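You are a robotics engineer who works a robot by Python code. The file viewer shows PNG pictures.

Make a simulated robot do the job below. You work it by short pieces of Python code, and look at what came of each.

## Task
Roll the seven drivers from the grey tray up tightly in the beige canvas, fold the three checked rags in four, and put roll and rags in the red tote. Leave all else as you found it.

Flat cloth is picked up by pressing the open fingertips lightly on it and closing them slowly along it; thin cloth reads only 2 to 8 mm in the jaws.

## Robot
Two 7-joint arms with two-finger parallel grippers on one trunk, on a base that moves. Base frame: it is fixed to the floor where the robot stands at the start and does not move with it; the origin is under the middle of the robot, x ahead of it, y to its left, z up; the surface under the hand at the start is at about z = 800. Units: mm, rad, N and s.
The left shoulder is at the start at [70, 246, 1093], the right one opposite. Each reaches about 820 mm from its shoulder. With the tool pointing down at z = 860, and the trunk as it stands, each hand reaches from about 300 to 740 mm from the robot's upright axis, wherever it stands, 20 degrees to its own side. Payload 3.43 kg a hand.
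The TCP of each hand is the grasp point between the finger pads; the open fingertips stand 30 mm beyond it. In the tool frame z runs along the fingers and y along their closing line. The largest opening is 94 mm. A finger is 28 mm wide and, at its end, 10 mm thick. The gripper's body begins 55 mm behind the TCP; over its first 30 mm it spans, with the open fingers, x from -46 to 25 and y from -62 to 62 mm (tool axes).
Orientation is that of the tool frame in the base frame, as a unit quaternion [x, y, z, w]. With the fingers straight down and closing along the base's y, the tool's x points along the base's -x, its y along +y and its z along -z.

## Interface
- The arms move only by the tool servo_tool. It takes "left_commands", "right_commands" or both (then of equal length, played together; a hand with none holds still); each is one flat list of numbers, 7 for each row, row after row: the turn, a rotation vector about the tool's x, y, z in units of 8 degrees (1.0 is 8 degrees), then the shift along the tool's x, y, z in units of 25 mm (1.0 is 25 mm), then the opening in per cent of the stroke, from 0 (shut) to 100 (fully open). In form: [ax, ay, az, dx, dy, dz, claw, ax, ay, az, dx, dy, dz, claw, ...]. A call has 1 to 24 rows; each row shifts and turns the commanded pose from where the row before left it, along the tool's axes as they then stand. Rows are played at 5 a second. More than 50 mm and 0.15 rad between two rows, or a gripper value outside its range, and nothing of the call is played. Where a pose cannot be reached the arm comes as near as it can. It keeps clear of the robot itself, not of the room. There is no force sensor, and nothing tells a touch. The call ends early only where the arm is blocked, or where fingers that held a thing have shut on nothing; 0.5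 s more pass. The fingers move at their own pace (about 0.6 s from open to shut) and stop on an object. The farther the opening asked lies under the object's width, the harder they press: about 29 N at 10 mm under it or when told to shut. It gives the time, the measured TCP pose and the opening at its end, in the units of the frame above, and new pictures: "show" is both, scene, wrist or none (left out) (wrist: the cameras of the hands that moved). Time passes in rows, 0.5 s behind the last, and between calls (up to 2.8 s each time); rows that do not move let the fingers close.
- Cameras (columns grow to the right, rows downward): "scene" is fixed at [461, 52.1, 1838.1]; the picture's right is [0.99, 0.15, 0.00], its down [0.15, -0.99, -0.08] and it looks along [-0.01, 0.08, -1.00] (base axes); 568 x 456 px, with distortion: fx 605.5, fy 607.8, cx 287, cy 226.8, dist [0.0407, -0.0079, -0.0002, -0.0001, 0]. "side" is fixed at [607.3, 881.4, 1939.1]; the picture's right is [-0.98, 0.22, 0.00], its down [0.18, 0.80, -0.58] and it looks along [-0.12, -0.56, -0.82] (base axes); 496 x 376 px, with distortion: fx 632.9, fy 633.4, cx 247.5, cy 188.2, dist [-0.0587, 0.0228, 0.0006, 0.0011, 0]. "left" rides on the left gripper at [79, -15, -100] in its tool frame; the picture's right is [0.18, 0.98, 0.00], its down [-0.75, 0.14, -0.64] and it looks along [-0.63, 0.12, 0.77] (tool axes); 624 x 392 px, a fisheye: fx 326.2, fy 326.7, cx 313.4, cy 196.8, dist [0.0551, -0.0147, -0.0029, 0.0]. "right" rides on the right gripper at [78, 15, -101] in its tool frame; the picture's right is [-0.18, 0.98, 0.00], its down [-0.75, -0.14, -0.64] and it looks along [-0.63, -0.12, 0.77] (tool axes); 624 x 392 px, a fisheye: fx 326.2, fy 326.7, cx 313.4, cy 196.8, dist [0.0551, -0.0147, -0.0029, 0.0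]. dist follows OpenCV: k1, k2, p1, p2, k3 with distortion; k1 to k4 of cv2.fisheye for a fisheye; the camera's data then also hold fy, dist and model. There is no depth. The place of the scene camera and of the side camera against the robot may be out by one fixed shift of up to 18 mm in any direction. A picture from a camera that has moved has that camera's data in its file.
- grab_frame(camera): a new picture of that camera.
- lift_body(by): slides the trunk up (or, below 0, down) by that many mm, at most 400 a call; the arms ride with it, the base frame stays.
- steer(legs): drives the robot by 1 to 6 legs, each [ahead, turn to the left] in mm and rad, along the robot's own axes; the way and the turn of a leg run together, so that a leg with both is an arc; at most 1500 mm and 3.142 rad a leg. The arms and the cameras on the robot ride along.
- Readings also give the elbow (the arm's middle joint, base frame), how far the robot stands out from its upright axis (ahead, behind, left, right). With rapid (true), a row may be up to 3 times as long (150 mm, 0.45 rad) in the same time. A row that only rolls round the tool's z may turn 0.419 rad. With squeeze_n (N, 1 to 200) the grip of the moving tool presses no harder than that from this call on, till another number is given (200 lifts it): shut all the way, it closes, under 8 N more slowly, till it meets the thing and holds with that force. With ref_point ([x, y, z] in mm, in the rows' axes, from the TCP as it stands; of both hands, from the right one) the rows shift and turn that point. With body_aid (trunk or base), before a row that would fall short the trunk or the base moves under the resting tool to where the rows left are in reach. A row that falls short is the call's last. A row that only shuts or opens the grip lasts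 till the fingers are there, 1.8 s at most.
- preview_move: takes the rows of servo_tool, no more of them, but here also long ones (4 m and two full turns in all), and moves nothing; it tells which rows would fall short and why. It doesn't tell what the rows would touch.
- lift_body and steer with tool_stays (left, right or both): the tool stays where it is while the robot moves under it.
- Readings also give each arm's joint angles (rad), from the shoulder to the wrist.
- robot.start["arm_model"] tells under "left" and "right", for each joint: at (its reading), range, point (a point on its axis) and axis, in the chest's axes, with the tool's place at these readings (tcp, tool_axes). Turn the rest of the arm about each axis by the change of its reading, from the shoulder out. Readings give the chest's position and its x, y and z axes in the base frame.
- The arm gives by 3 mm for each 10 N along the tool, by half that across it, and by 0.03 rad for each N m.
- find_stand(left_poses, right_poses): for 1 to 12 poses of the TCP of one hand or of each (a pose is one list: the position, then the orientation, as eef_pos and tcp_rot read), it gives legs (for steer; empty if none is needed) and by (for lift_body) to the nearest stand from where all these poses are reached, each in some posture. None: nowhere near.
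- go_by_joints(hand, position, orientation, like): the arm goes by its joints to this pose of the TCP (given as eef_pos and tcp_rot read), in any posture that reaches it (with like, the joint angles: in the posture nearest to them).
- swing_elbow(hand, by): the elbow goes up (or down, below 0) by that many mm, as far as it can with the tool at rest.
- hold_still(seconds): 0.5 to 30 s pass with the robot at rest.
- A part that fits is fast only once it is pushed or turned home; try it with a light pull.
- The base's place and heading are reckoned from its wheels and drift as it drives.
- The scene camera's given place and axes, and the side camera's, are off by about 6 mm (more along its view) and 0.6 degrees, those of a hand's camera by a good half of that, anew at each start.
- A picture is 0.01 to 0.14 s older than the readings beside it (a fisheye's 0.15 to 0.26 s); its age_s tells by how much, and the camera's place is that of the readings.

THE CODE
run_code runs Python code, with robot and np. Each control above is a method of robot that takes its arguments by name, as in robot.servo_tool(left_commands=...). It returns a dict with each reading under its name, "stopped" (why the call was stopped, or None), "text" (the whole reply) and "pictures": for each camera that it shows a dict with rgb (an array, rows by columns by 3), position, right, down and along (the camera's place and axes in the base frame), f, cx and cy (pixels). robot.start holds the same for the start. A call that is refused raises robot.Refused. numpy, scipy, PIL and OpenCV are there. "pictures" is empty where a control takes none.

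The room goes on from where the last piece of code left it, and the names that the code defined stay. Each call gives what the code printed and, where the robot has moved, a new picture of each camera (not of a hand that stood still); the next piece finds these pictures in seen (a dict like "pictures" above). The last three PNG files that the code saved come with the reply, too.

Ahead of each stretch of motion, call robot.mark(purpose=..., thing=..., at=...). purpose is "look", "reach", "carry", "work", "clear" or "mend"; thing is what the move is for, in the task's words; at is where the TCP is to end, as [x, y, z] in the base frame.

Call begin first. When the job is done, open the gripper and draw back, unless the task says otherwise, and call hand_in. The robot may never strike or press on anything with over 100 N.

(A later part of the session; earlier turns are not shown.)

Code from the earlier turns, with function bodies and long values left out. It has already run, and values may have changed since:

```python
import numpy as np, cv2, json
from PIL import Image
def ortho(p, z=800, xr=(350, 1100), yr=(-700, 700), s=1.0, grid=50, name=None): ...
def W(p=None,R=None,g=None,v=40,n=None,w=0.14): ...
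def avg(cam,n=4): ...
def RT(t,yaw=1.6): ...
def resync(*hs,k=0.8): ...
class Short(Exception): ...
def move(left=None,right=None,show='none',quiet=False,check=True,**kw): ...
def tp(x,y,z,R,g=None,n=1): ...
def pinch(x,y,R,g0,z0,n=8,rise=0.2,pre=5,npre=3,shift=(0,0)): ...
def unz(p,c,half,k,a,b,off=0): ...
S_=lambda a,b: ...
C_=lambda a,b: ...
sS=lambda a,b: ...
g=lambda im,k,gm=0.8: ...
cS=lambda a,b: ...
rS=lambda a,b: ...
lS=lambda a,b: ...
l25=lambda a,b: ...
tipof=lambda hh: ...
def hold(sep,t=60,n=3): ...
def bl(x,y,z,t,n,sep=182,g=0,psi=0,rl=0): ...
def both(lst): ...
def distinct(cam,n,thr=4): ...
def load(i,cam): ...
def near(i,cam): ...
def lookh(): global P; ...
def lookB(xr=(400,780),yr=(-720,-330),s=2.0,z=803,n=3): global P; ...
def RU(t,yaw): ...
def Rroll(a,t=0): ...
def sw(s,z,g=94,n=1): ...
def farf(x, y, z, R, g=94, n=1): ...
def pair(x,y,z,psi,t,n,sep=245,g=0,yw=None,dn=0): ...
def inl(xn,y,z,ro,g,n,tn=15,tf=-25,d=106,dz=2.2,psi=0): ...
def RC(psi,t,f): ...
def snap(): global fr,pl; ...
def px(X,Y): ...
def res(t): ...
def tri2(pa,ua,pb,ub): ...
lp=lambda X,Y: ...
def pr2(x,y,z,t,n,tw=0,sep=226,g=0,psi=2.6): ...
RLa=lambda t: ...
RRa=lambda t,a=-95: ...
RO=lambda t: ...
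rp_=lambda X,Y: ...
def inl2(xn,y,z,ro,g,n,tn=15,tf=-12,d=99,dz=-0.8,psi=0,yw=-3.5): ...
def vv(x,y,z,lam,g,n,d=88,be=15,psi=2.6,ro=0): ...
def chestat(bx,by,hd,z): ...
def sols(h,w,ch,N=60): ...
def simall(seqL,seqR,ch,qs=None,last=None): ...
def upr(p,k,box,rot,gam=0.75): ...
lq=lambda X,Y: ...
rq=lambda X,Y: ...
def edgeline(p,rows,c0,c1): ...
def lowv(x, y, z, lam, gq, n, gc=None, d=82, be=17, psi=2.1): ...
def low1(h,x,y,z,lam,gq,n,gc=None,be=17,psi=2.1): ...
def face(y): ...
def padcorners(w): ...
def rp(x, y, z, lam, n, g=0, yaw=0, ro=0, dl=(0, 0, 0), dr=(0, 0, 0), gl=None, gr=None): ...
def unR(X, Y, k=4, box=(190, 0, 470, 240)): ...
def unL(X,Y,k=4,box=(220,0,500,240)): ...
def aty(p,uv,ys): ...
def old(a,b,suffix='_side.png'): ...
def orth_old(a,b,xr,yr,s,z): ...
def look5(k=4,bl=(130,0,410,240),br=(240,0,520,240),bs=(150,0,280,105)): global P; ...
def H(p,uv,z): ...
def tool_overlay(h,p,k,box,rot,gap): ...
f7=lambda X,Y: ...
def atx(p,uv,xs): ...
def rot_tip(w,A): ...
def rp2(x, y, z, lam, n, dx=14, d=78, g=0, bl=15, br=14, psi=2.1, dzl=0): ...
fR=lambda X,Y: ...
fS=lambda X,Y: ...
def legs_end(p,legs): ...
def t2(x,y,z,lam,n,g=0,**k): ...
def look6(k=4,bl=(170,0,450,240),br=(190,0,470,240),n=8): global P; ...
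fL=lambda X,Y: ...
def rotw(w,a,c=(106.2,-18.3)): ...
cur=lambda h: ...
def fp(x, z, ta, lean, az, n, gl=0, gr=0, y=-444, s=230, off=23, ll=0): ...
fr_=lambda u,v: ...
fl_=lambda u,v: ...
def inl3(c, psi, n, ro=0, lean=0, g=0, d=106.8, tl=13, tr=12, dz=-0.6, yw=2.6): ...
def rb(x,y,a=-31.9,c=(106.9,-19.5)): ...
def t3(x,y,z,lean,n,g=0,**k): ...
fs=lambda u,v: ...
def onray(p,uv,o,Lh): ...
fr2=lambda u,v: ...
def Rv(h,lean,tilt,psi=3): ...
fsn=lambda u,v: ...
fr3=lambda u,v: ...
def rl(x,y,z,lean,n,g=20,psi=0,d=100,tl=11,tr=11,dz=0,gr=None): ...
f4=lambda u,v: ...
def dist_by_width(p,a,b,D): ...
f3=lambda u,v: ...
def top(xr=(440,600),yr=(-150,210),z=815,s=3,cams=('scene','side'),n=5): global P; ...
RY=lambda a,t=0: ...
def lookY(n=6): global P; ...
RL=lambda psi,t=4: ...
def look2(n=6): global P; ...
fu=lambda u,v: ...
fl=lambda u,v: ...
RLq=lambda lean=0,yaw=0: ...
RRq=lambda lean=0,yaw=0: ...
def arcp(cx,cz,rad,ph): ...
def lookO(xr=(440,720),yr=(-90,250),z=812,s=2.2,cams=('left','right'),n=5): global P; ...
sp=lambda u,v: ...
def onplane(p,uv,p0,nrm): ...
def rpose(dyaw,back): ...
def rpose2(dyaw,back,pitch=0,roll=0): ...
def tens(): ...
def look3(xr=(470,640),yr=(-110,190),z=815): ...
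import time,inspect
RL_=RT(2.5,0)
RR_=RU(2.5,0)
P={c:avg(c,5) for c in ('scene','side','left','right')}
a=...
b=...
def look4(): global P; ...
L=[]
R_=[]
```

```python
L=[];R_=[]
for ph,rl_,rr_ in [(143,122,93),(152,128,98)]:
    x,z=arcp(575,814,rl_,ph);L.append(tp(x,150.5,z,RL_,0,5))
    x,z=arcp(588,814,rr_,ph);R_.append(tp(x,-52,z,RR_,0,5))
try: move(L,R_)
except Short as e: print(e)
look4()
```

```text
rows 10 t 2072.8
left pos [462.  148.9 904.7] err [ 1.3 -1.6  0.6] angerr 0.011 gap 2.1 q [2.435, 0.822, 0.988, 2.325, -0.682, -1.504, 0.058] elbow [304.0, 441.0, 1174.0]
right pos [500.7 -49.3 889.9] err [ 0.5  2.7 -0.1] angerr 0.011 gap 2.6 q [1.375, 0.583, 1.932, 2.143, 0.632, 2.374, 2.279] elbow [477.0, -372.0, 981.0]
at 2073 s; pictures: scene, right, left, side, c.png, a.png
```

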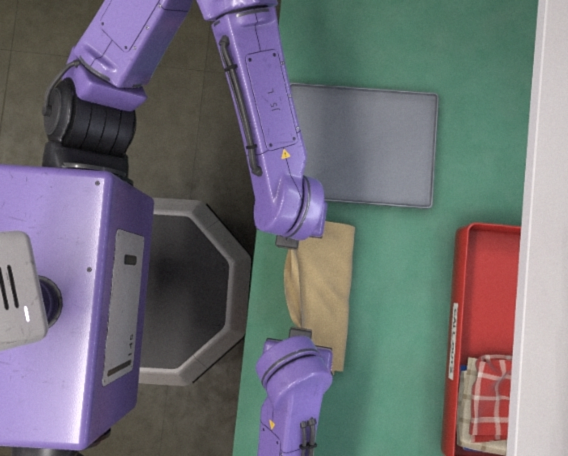

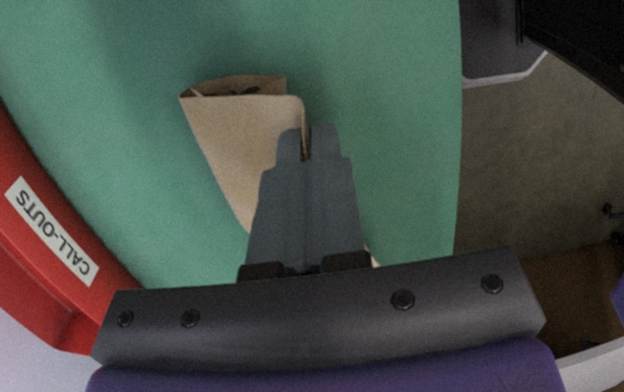

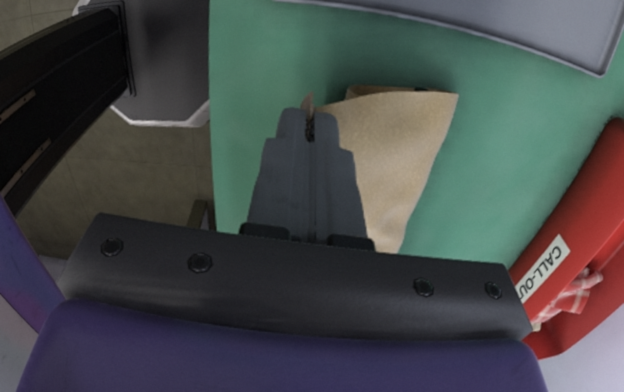

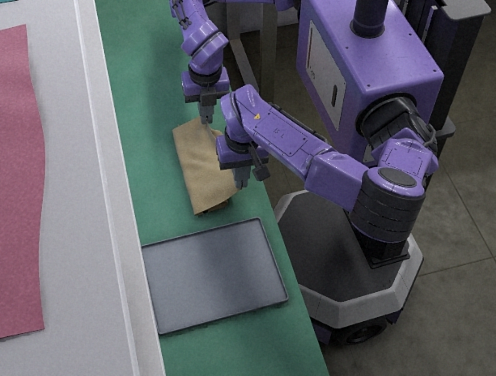

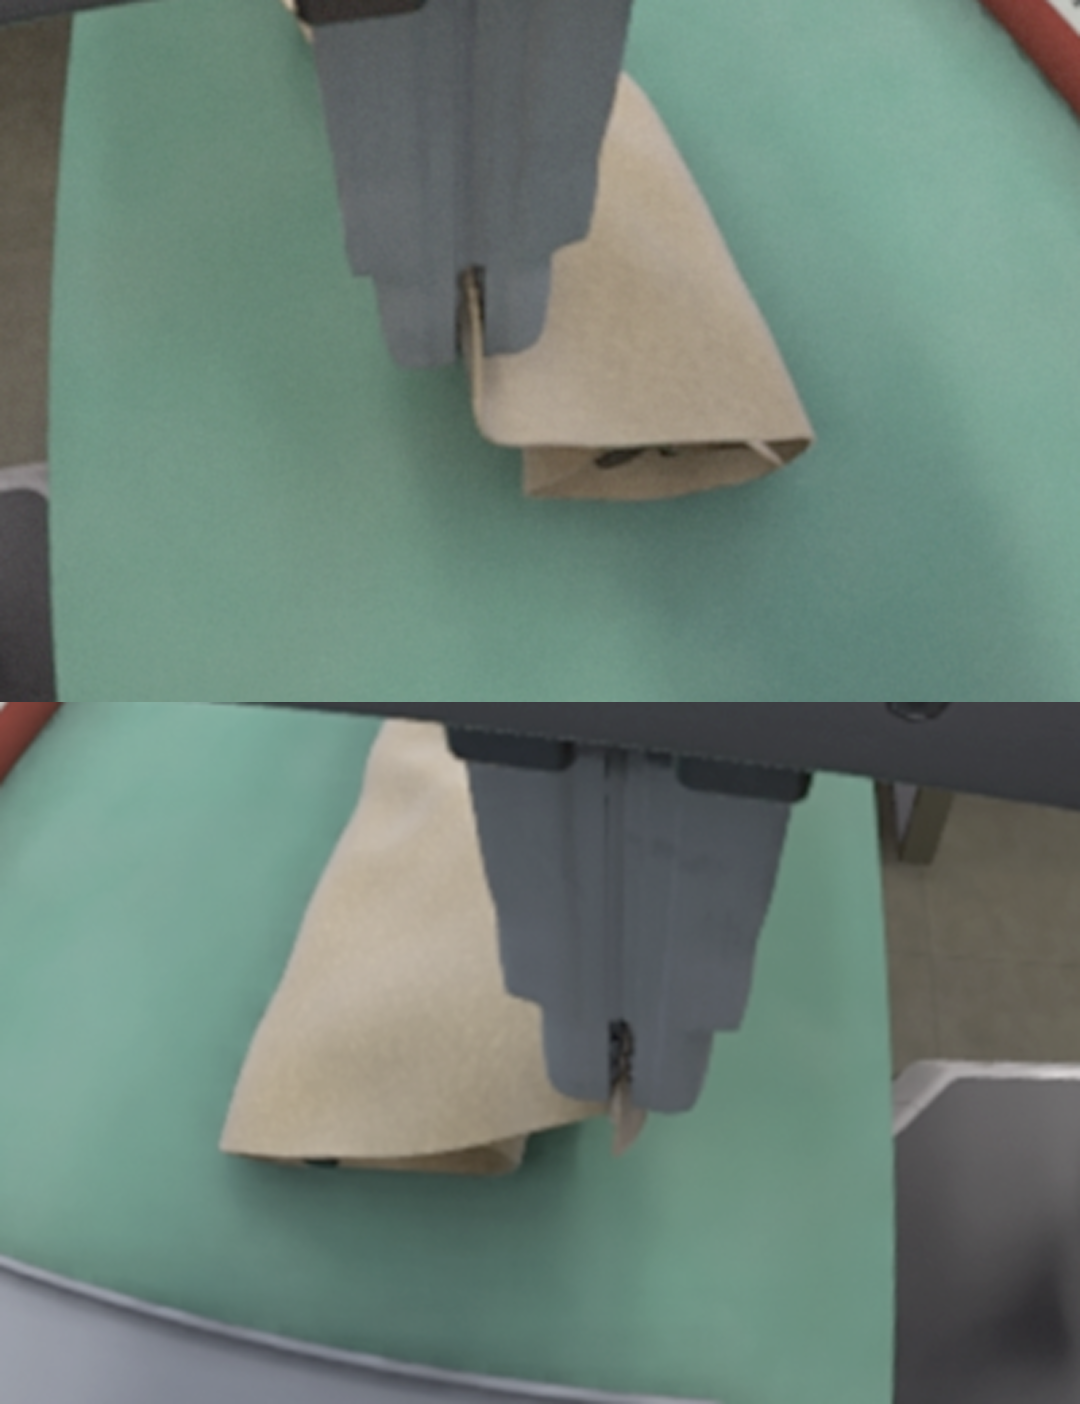

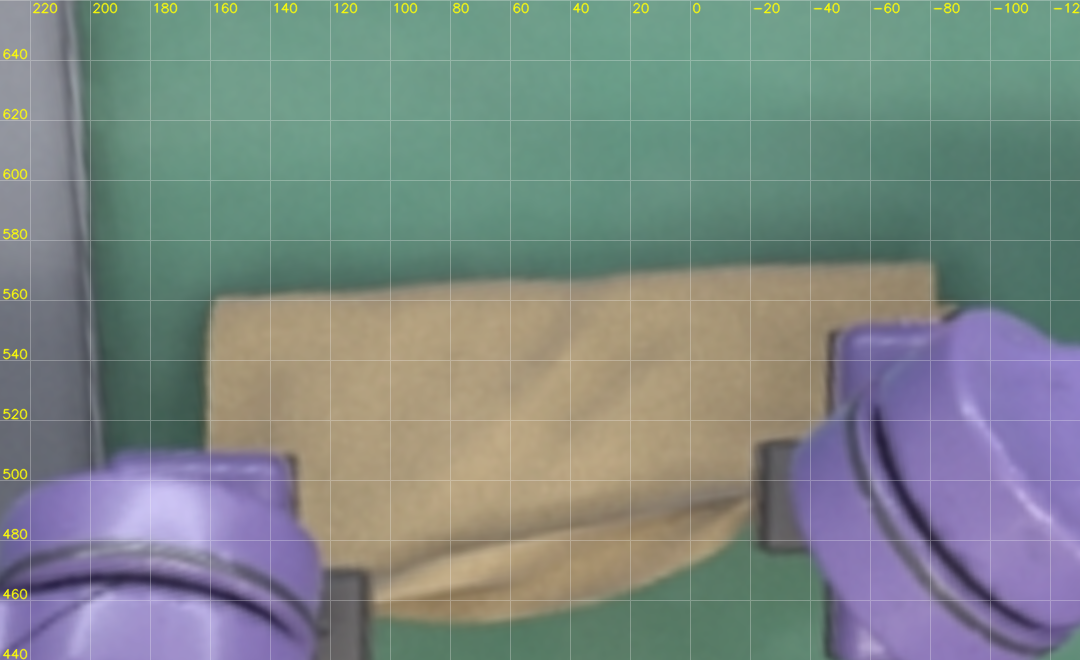

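```python
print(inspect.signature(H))
def r4(u,v): return 479-u/2.7,259-v/2.7
def l4(u,v): return 539-u/2.7,259-(v-702)/2.7
for nm,uv,z in [('near fold R',(525,495),806),('pink',(615,458),808),('green',(672,452),808),('far R',(812,440),820),('bottom edge',(640,500),801)]:
    print(nm,np.round(H(P['right'],*r4(*uv),z)))
for nm,uv,z in [('near fold L',(520,1170),806),('yellow',(320,1162),815),('far L',(222,1148),820)]:
    print(nm,np.round(H(P['left'],*l4(*uv),z)))
Image.fromarray(cv2.resize(g(P['side']['rgb'][110:240,150:280],1,0.7),None,fx=7,fy=7,interpolation=cv2.INTER_CUBIC)).save('b.png')
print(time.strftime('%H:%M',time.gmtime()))
```

```text
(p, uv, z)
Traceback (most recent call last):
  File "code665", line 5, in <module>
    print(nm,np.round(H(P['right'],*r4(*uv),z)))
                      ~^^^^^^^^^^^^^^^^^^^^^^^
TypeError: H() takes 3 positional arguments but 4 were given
at 2073 s; pictures: none, as the robot has not moved
```

```python
for nm,uv,z in [('near fold R',(525,495),806),('pink',(615,458),808),('green',(672,452),808),('far R',(812,440),820),('bottom edge',(640,500),801)]:
    print(nm,np.round(H(P['right'],r4(*uv),z)))
for nm,uv,z in [('near fold L',(520,1170),806),('yellow',(320,1162),815),('far L',(222,1148),820)]:
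    print(nm,np.round(H(P['left'],l4(*uv),z)))
Image.fromarray(cv2.resize(g(P['side']['rgb'][110:240,150:280],1,0.7),None,fx=7,fy=7,interpolation=cv2.INTER_CUBIC)).save('b.png')
```

```text
near fold R [516. -68. 806.]
pink [537. -64. 808.]
green [550. -66. 808.]
far R [577. -74. 820.]
bottom edge [542. -73. 801.]
near fold L [491. 152. 806.]
yellow [536. 163. 815.]
far L [560. 168. 820.]
at 2073 s; pictures: b.png
```

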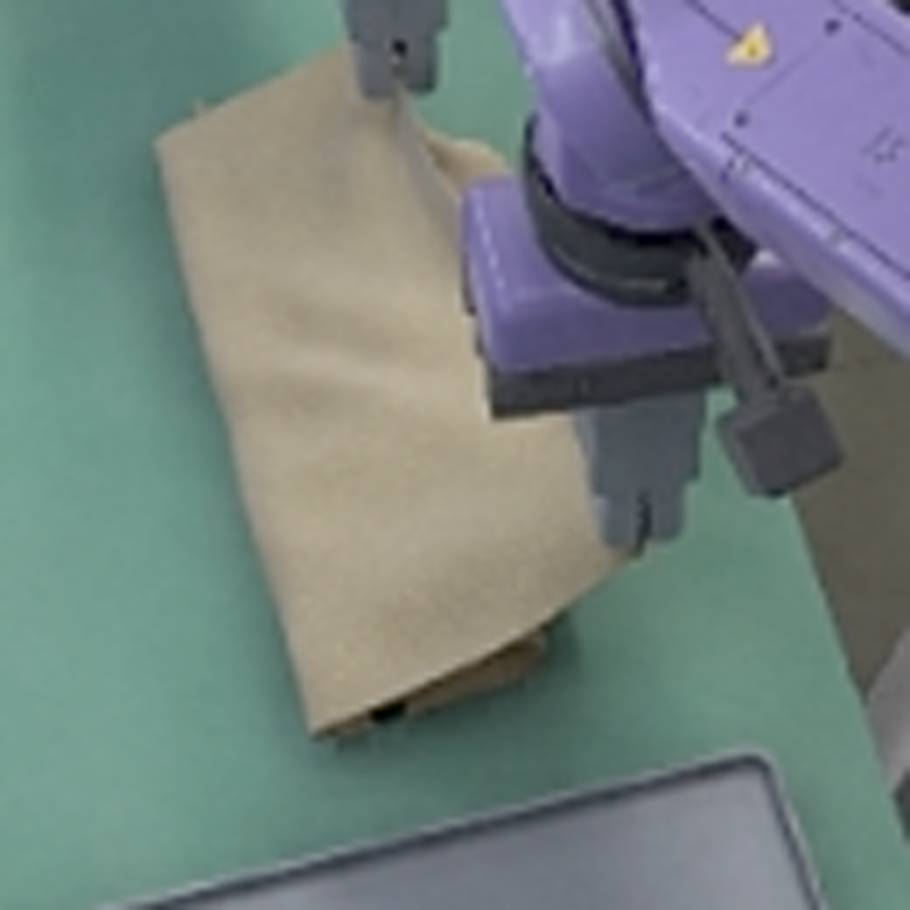

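```python
robot.mark(purpose='work',thing='beige canvas, tail laid down on the near side',at=[458,149,835])
L=[tp(456,149,848,RL_,0,4),tp(455,148.5,820,RL_,0,4),tp(458,148.5,806,RL_,0,3)]
R_=[tp(497,-49,841,RR_,0,4),tp(496,-48,819,RR_,0,4),tp(499,-48,806,RR_,0,3)]
try:
    move(L,R_)
    robot.mark(purpose='clear',thing='beige canvas',at=[480,149,880])
    L=[tp(451,148.5,806,RL_,16,3),tp(446,148.5,810,RL_,26,2),tp(446,148.5,835,RL_,30,3),tp(475,146,852,RL_,50,4)]
    R_=[tp(492,-48,806,RR_,16,3),tp(487,-48,810,RR_,26,2),tp(487,-48,835,RR_,30,3),tp(505,-48,852,RR_,50,4)]
    move(L,R_)
except Short as e: print(e)
look4()
```

```text
rows 11 t 2075.9
left pos [459.  147.2 840.9] err [ 2.3 -1.3  4.9] angerr 0.010 gap 2.1 q [2.3, 0.792, 0.913, 2.372, -0.944, -1.354, 0.099] elbow [329.0, 437.0, 1154.0]
right pos [498.3 -47.4 836.1] err [0.6 0.6 0.1] angerr 0.003 gap 2.6 q [1.26, 0.593, 1.868, 2.162, 0.55, 2.276, 2.335] elbow [470.0, -374.0, 951.0]
rows 12 t 2078.9
left pos [474.1 146.1 881.3] err [ 0.4  0.1 -0.7] angerr 0.004 gap 49.4 q [2.368, 0.78, 0.965, 2.297, -0.768, -1.449, 0.042] elbow [320.0, 433.0, 1168.0]
right pos [504.7 -47.  880.9] err [ 1.   1.  -1.1] angerr 0.004 gap 49.6 q [1.367, 0.576, 1.913, 2.128, 0.623, 2.354, 2.283] elbow [478.0, -370.0, 978.0]
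at 2079 s; pictures: scene, right, left, side, c.png, a.png
```

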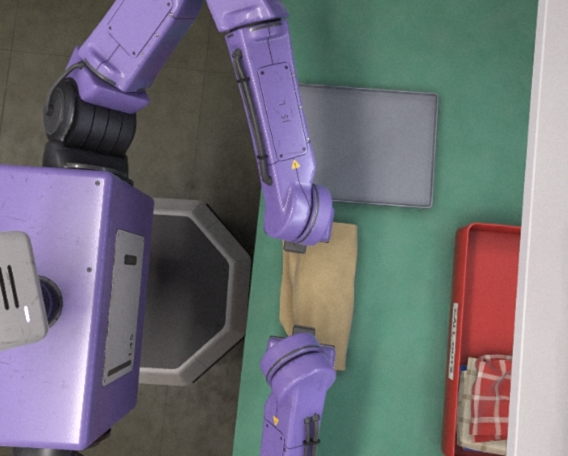

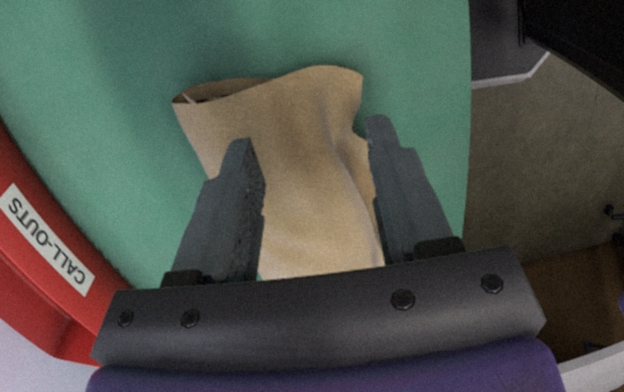

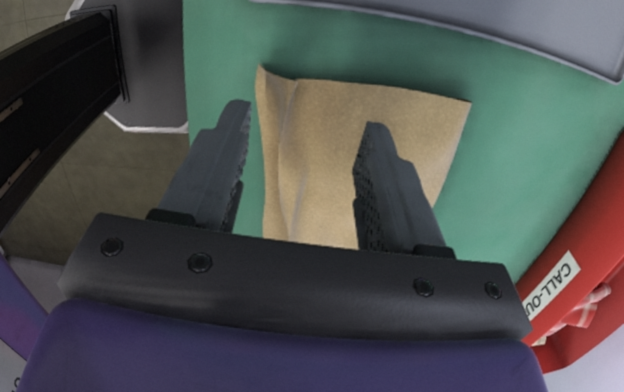

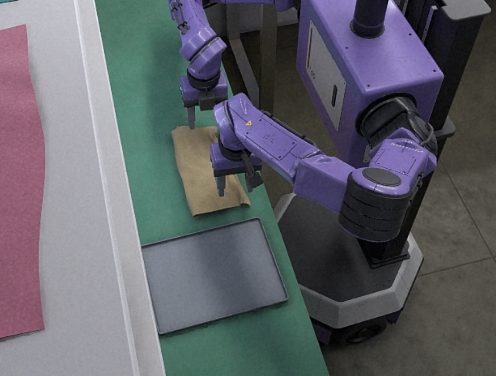

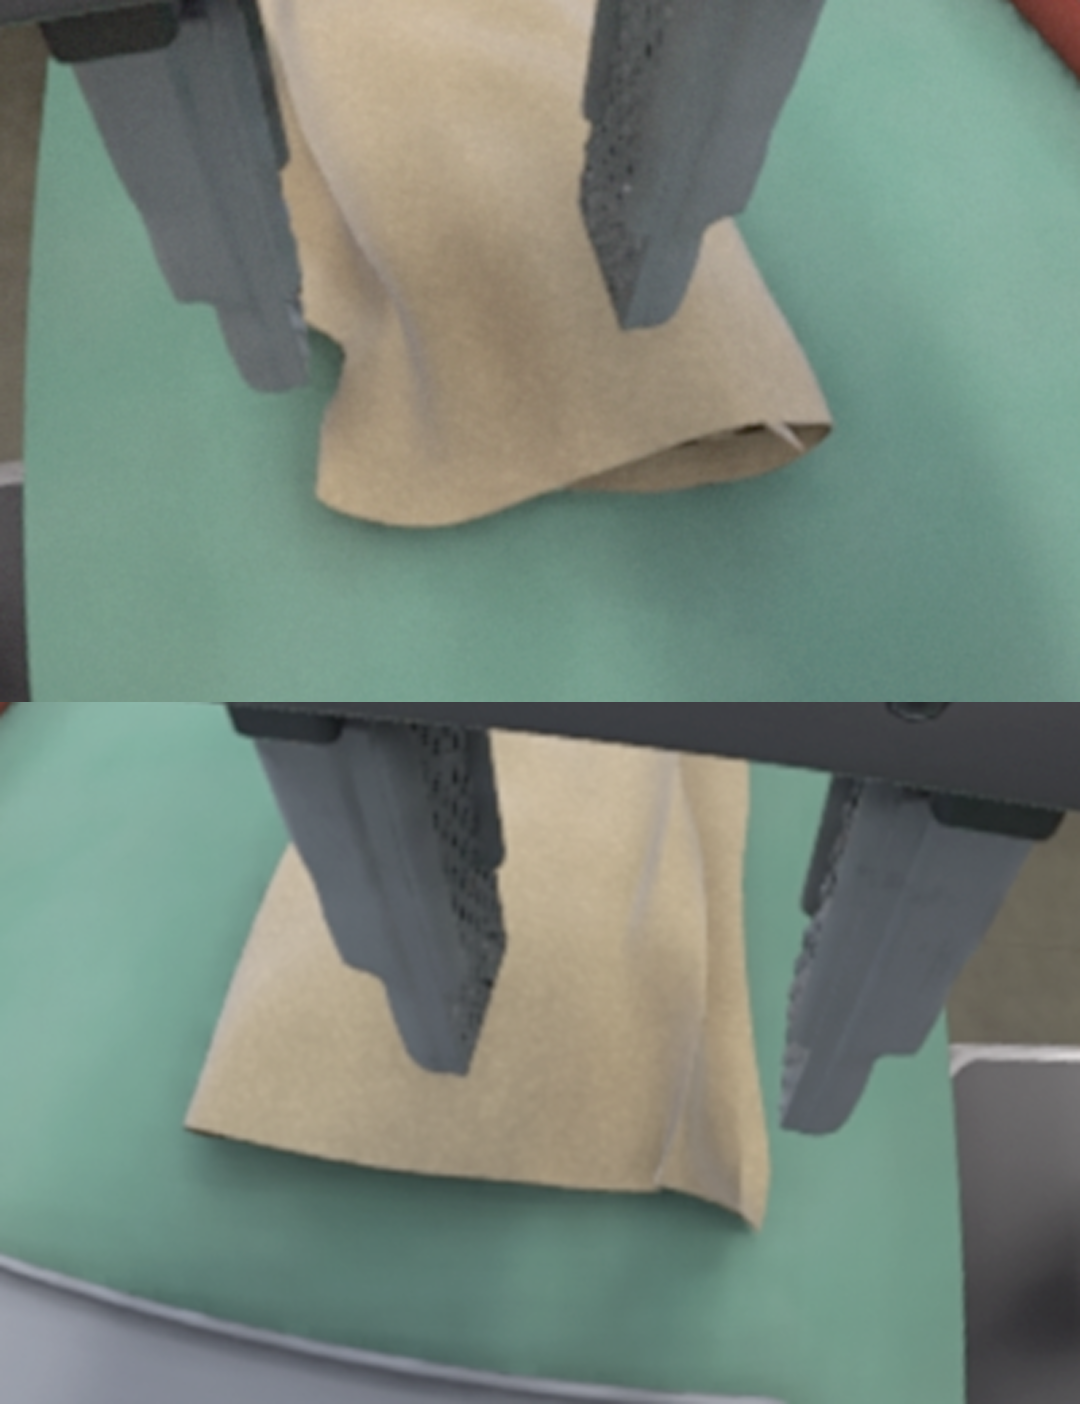

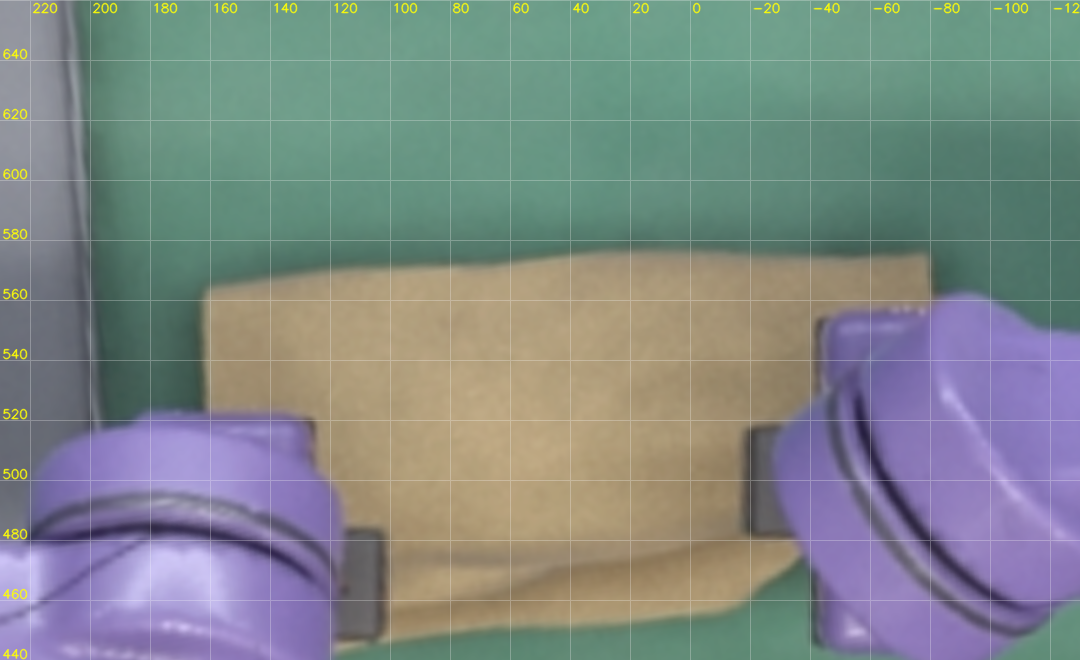

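```python
resync('left','right',k=1)
robot.mark(purpose='reach',thing='canvas roll with the seven drivers',at=[533,124,834])
GL=RT(0,4.5);GR=RU(0,4.5)
L=[tp(515,132,848,GL,80,3),tp(533,124,836,GL,92,3),tp(533,124,818,GL,92,3)]
R_=[tp(535,-44,848,GR,72,3),tp(548,-42,836,GR,82,3),tp(548,-42,818,GR,82,3)]
try: move(L,R_)
except Short as e: print(e)
look2()
```

```text
rows 9 t 2081.1
left pos [533.7 124.1 848.5] err [0.7 0.1 0.5] angerr 0.006 gap 91.5 q [2.204, 0.592, 0.965, 2.033, -0.777, -1.393, 0.014] elbow [371.0, 392.0, 1157.0]
right pos [548.8 -41.7 848.6] err [0.8 0.3 0.6] angerr 0.006 gap 81.4 q [1.323, 0.545, 1.873, 1.953, 0.607, 2.278, 2.114] elbow [479.0, -361.0, 965.0]
at 2081 s; pictures: scene, right, left, side, c.png
```

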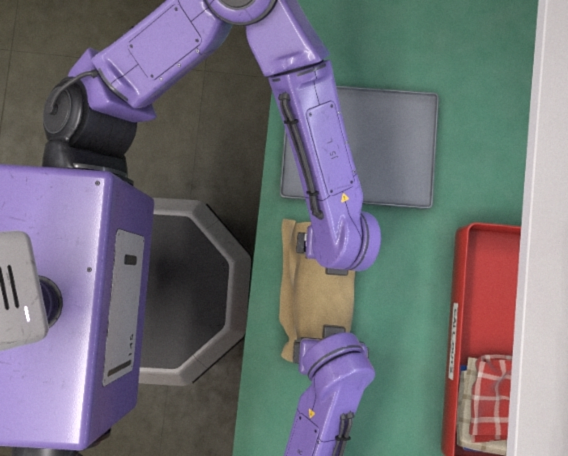

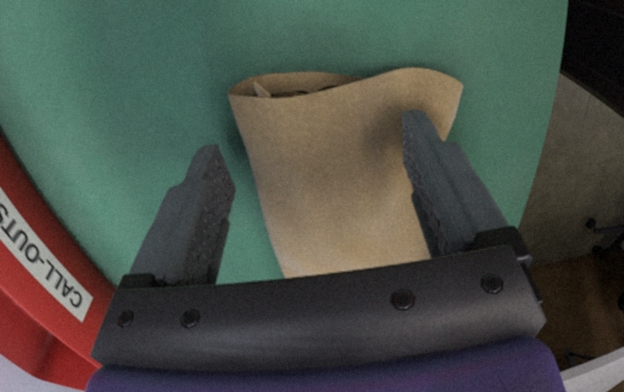

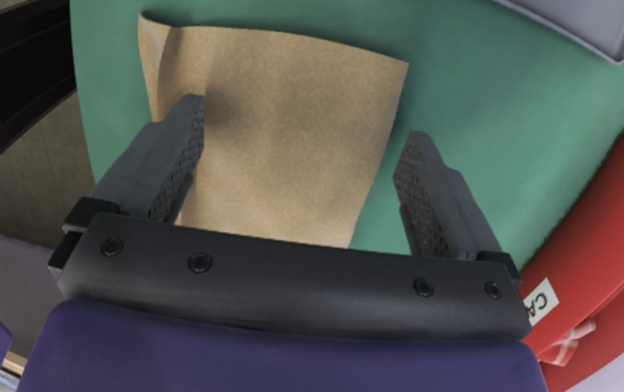

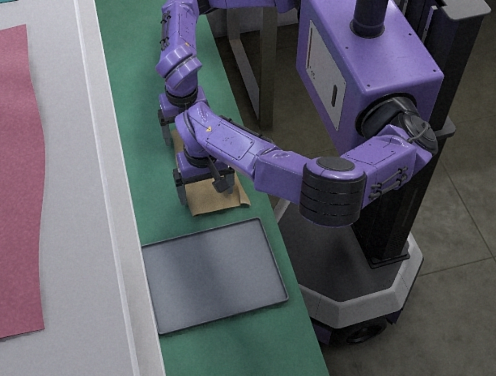

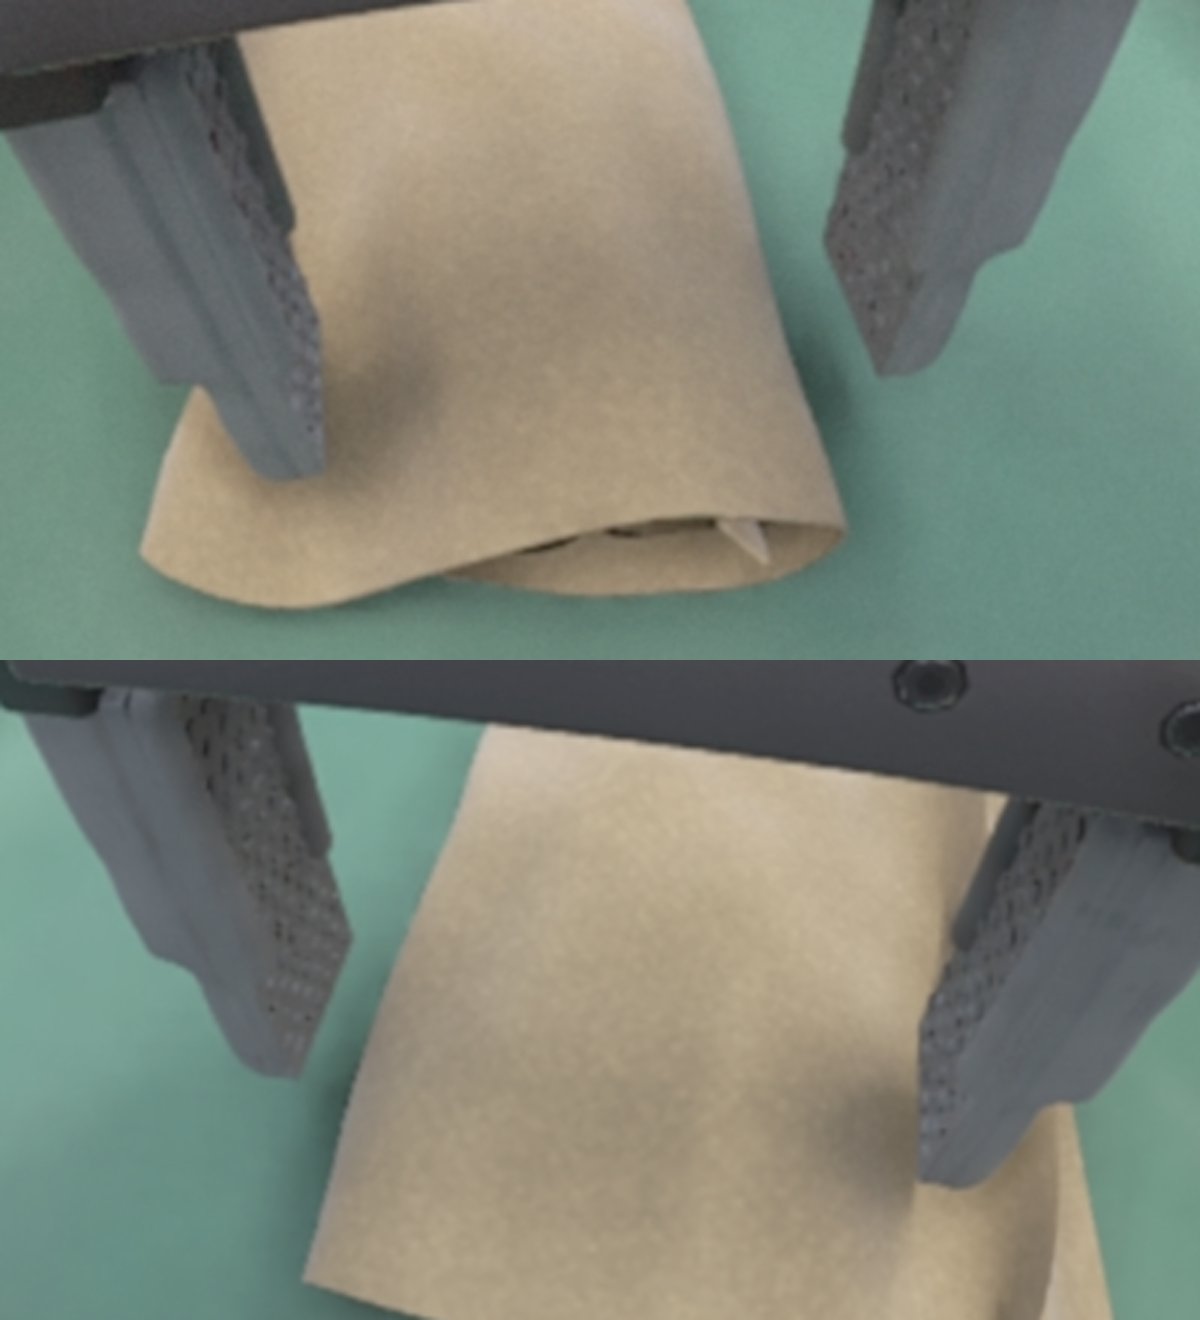

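```python
L=[tp(531.5,124,803,GL,92,5)]+[tp(532+k*0.3,124,803,GL,gg,1) for k,gg in enumerate(np.linspace(88,60,8))]
R_=[tp(547,-42,803,GR,82,5)]+[tp(547+k*0.3,-42,803,GR,gg,1) for k,gg in enumerate(np.linspace(78,50,8))]
try:
    move(L,R_,squeeze_n=6.5)
    move([W(g=0,n=1),W(n=7)],[W(g=0,n=1),W(n=7)],squeeze_n=6.5)
except Short as e: print(e)
look2()
```

```text
rows 13 t 2089.5
left pos [534.3 124.2 833.1] err [0.2 0.2 0.1] angerr 0.007 gap 59.4 q [2.161, 0.592, 0.963, 2.032, -0.827, -1.372, 0.019] elbow [377.0, 393.0, 1148.0]
right pos [549.5 -41.7 833.2] err [0.4 0.3 0.2] angerr 0.009 gap 50.1 q [1.292, 0.546, 1.861, 1.946, 0.593, 2.25, 2.122] elbow [477.0, -361.0, 957.0]
rows 8 t 2092.3
left pos [534.3 124.4 834.2] err [0.2 0.4 1.2] angerr 0.003 gap 35.7 q [2.168, 0.593, 0.962, 2.037, -0.831, -1.365, 0.024] elbow [376.0, 393.0, 1149.0]
right pos [549.4 -42.2 834.3] err [ 0.3 -0.2  1.3] angerr 0.006 gap 32.3 q [1.292, 0.55, 1.862, 1.953, 0.592, 2.248, 2.128] elbow [476.0, -362.0, 957.0]
at 2093 s; pictures: scene, right, left, side, c.png
```

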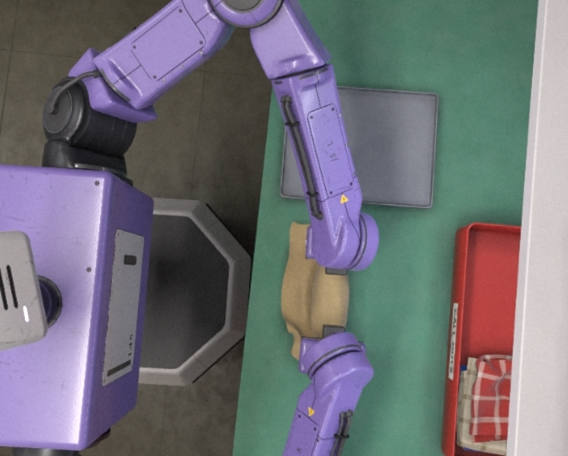

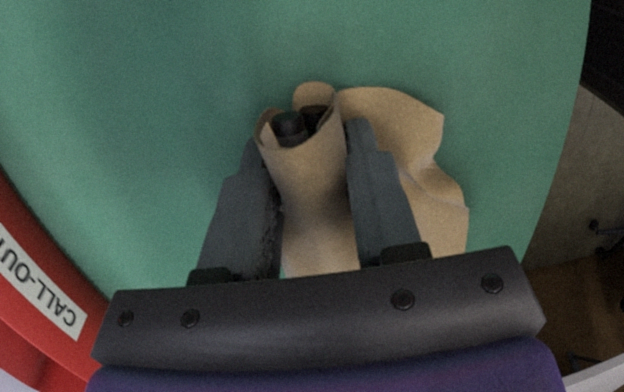

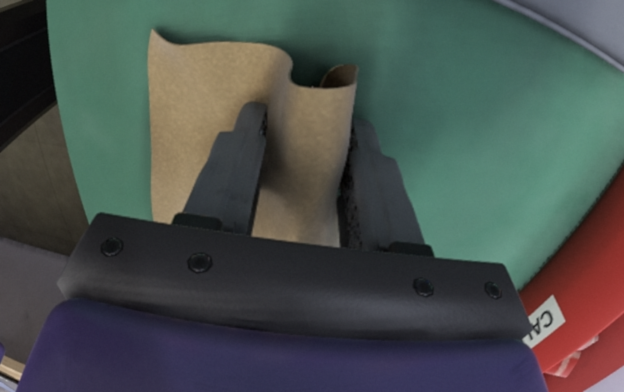

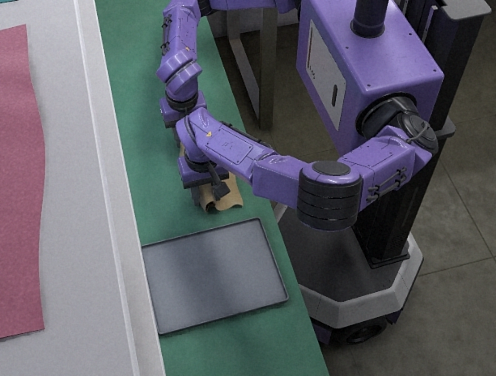

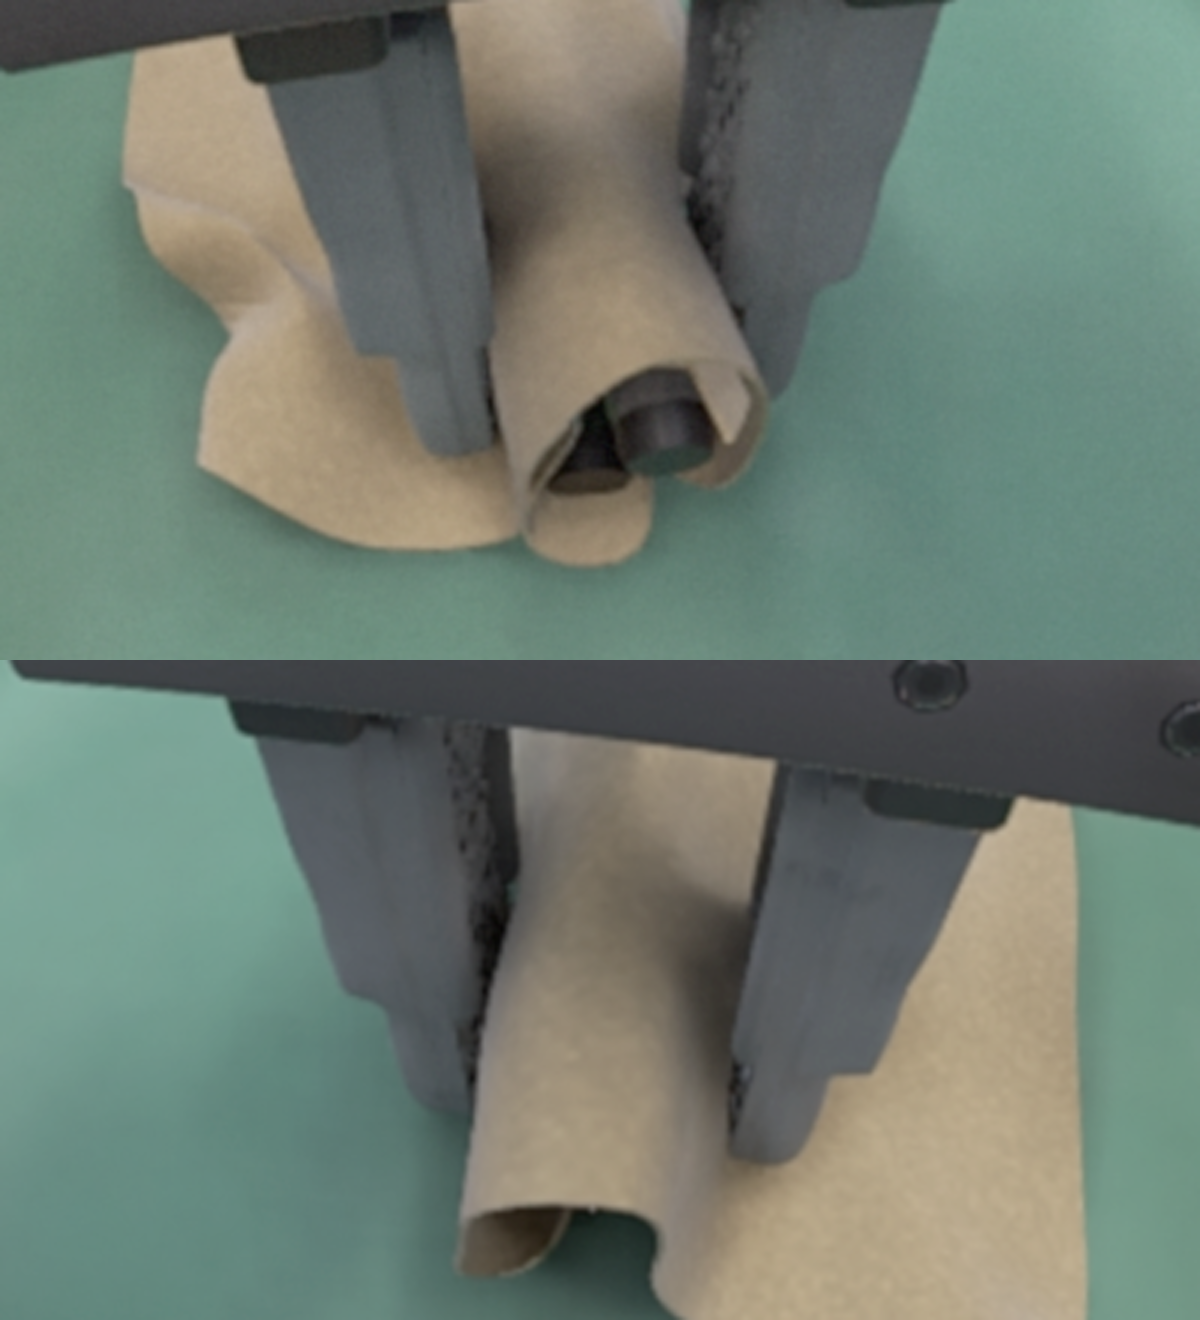

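```python
robot.mark(purpose='carry',thing='canvas roll with the seven drivers',at=[534,124,846])
try:
    move([W(n=3),tp(534,124,816,GL,0,7)],[W(n=3),tp(549,-42,816,GR,0,7)],squeeze_n=6.5)
except Short as e: print(e)
look2()
Image.fromarray(cv2.resize(g(P['side']['rgb'][130:240,150:270],1,0.7),None,fx=7,fy=7,interpolation=cv2.INTER_CUBIC)).save('b.png')
```

```text
rows 10 t 2096.0
left pos [534.8 124.1 846.3] err [0.8 0.1 0.3] angerr 0.006 gap 33.8 q [2.194, 0.593, 0.97, 2.032, -0.789, -1.391, 0.016] elbow [373.1, 393.1, 1155.0]
right pos [549.7 -42.1 846.5] err [ 0.7 -0.1  0.5] angerr 0.007 gap 23.4 q [1.319, 0.548, 1.869, 1.953, 0.606, 2.271, 2.119] elbow [478.0, -362.0, 964.0]
at 2097 s; pictures: scene, right, left, side, c.png, b.png
```

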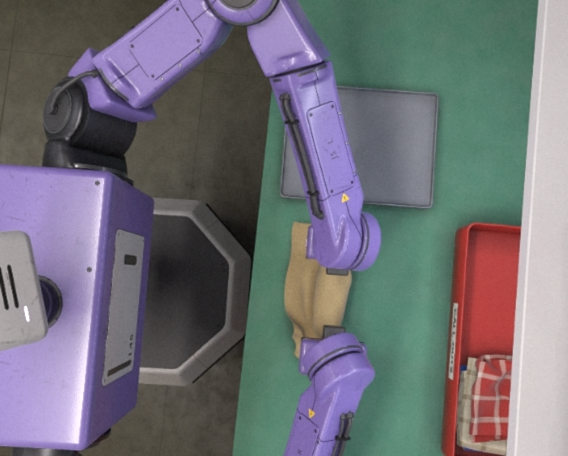

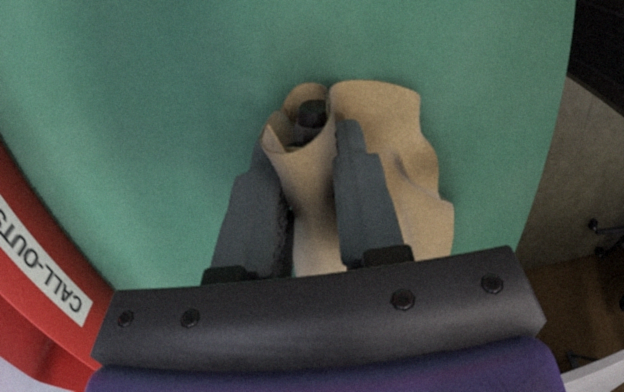

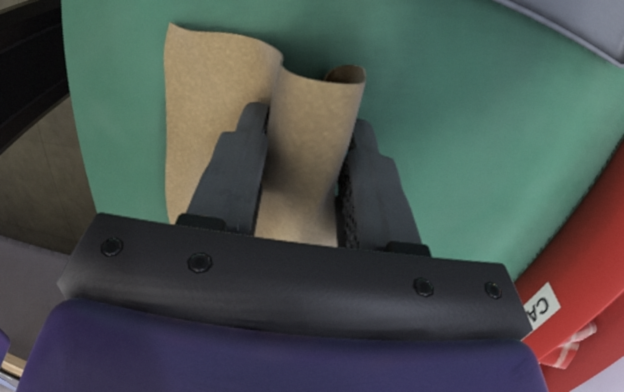

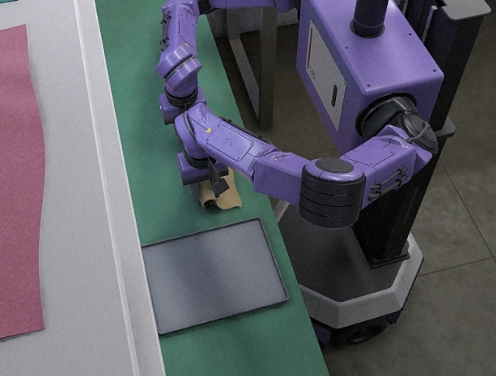

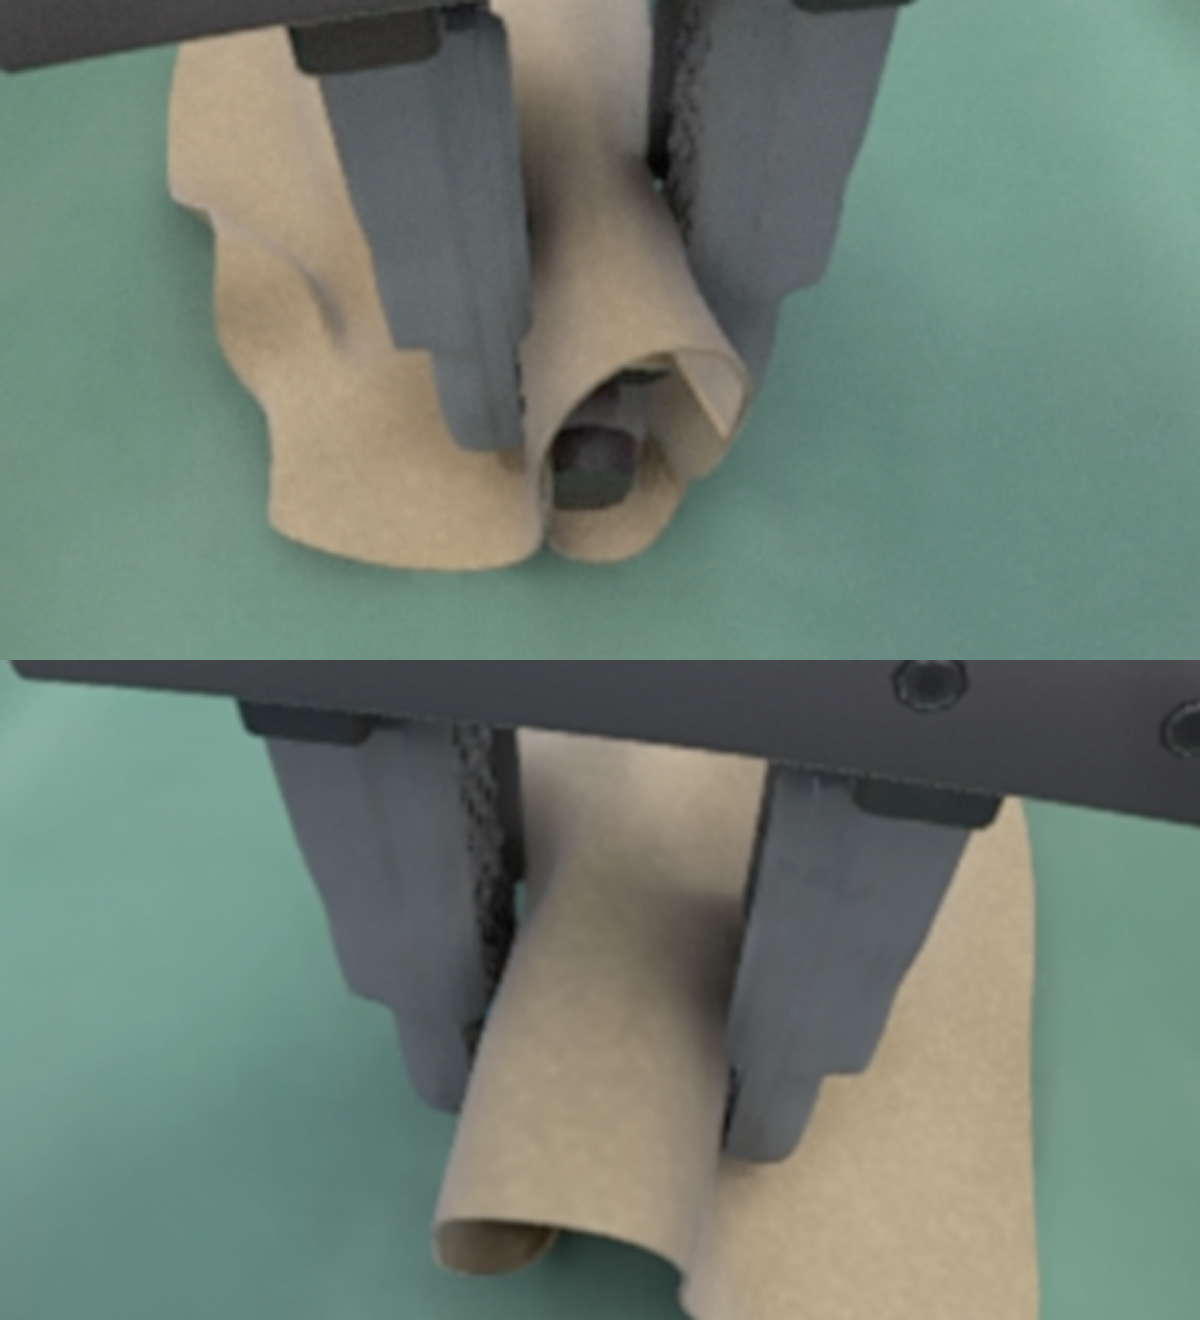

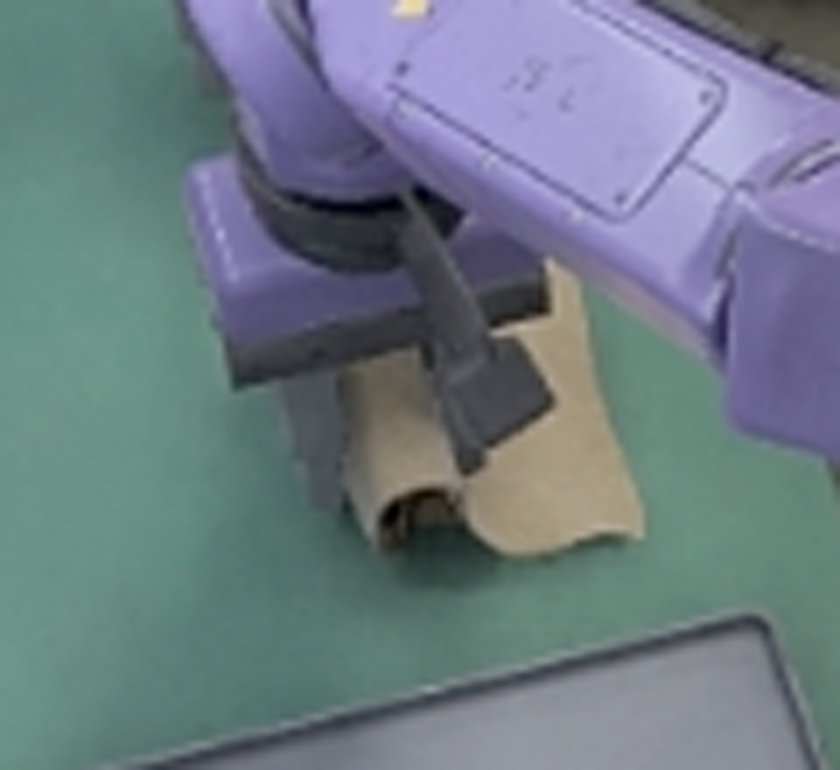

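```python
robot.mark(purpose='carry',thing='canvas roll with the seven drivers',at=[536,124,862])
try:
    move([tp(535,124,832,GL,0,7),W(n=2)],[tp(550,-42,832,GR,0,7),W(n=2)],squeeze_n=6.5)
except Short as e: print(e)
look3((440,640),(-110,200),825)
Image.fromarray(cv2.resize(g(P['side']['rgb'][130:240,150:270],1,0.7),None,fx=7,fy=7,interpolation=cv2.INTER_CUBIC)).save('b.png')
```

```text
rows 9 t 2098.8
left pos [535.1 124.4 862.6] err [0.1 0.4 0.6] angerr 0.003 gap 30.9 q [2.229, 0.599, 0.979, 2.025, -0.735, -1.422, 0.01] elbow [367.0, 393.0, 1162.0]
right pos [550.3 -42.  862.9] err [0.3 0.  0.9] angerr 0.009 gap 19.8 q [1.358, 0.543, 1.88, 1.948, 0.623, 2.299, 2.108] elbow [481.0, -360.0, 974.0]
at 2099 s; pictures: scene, right, left, side, c.png, a.png, b.png
```

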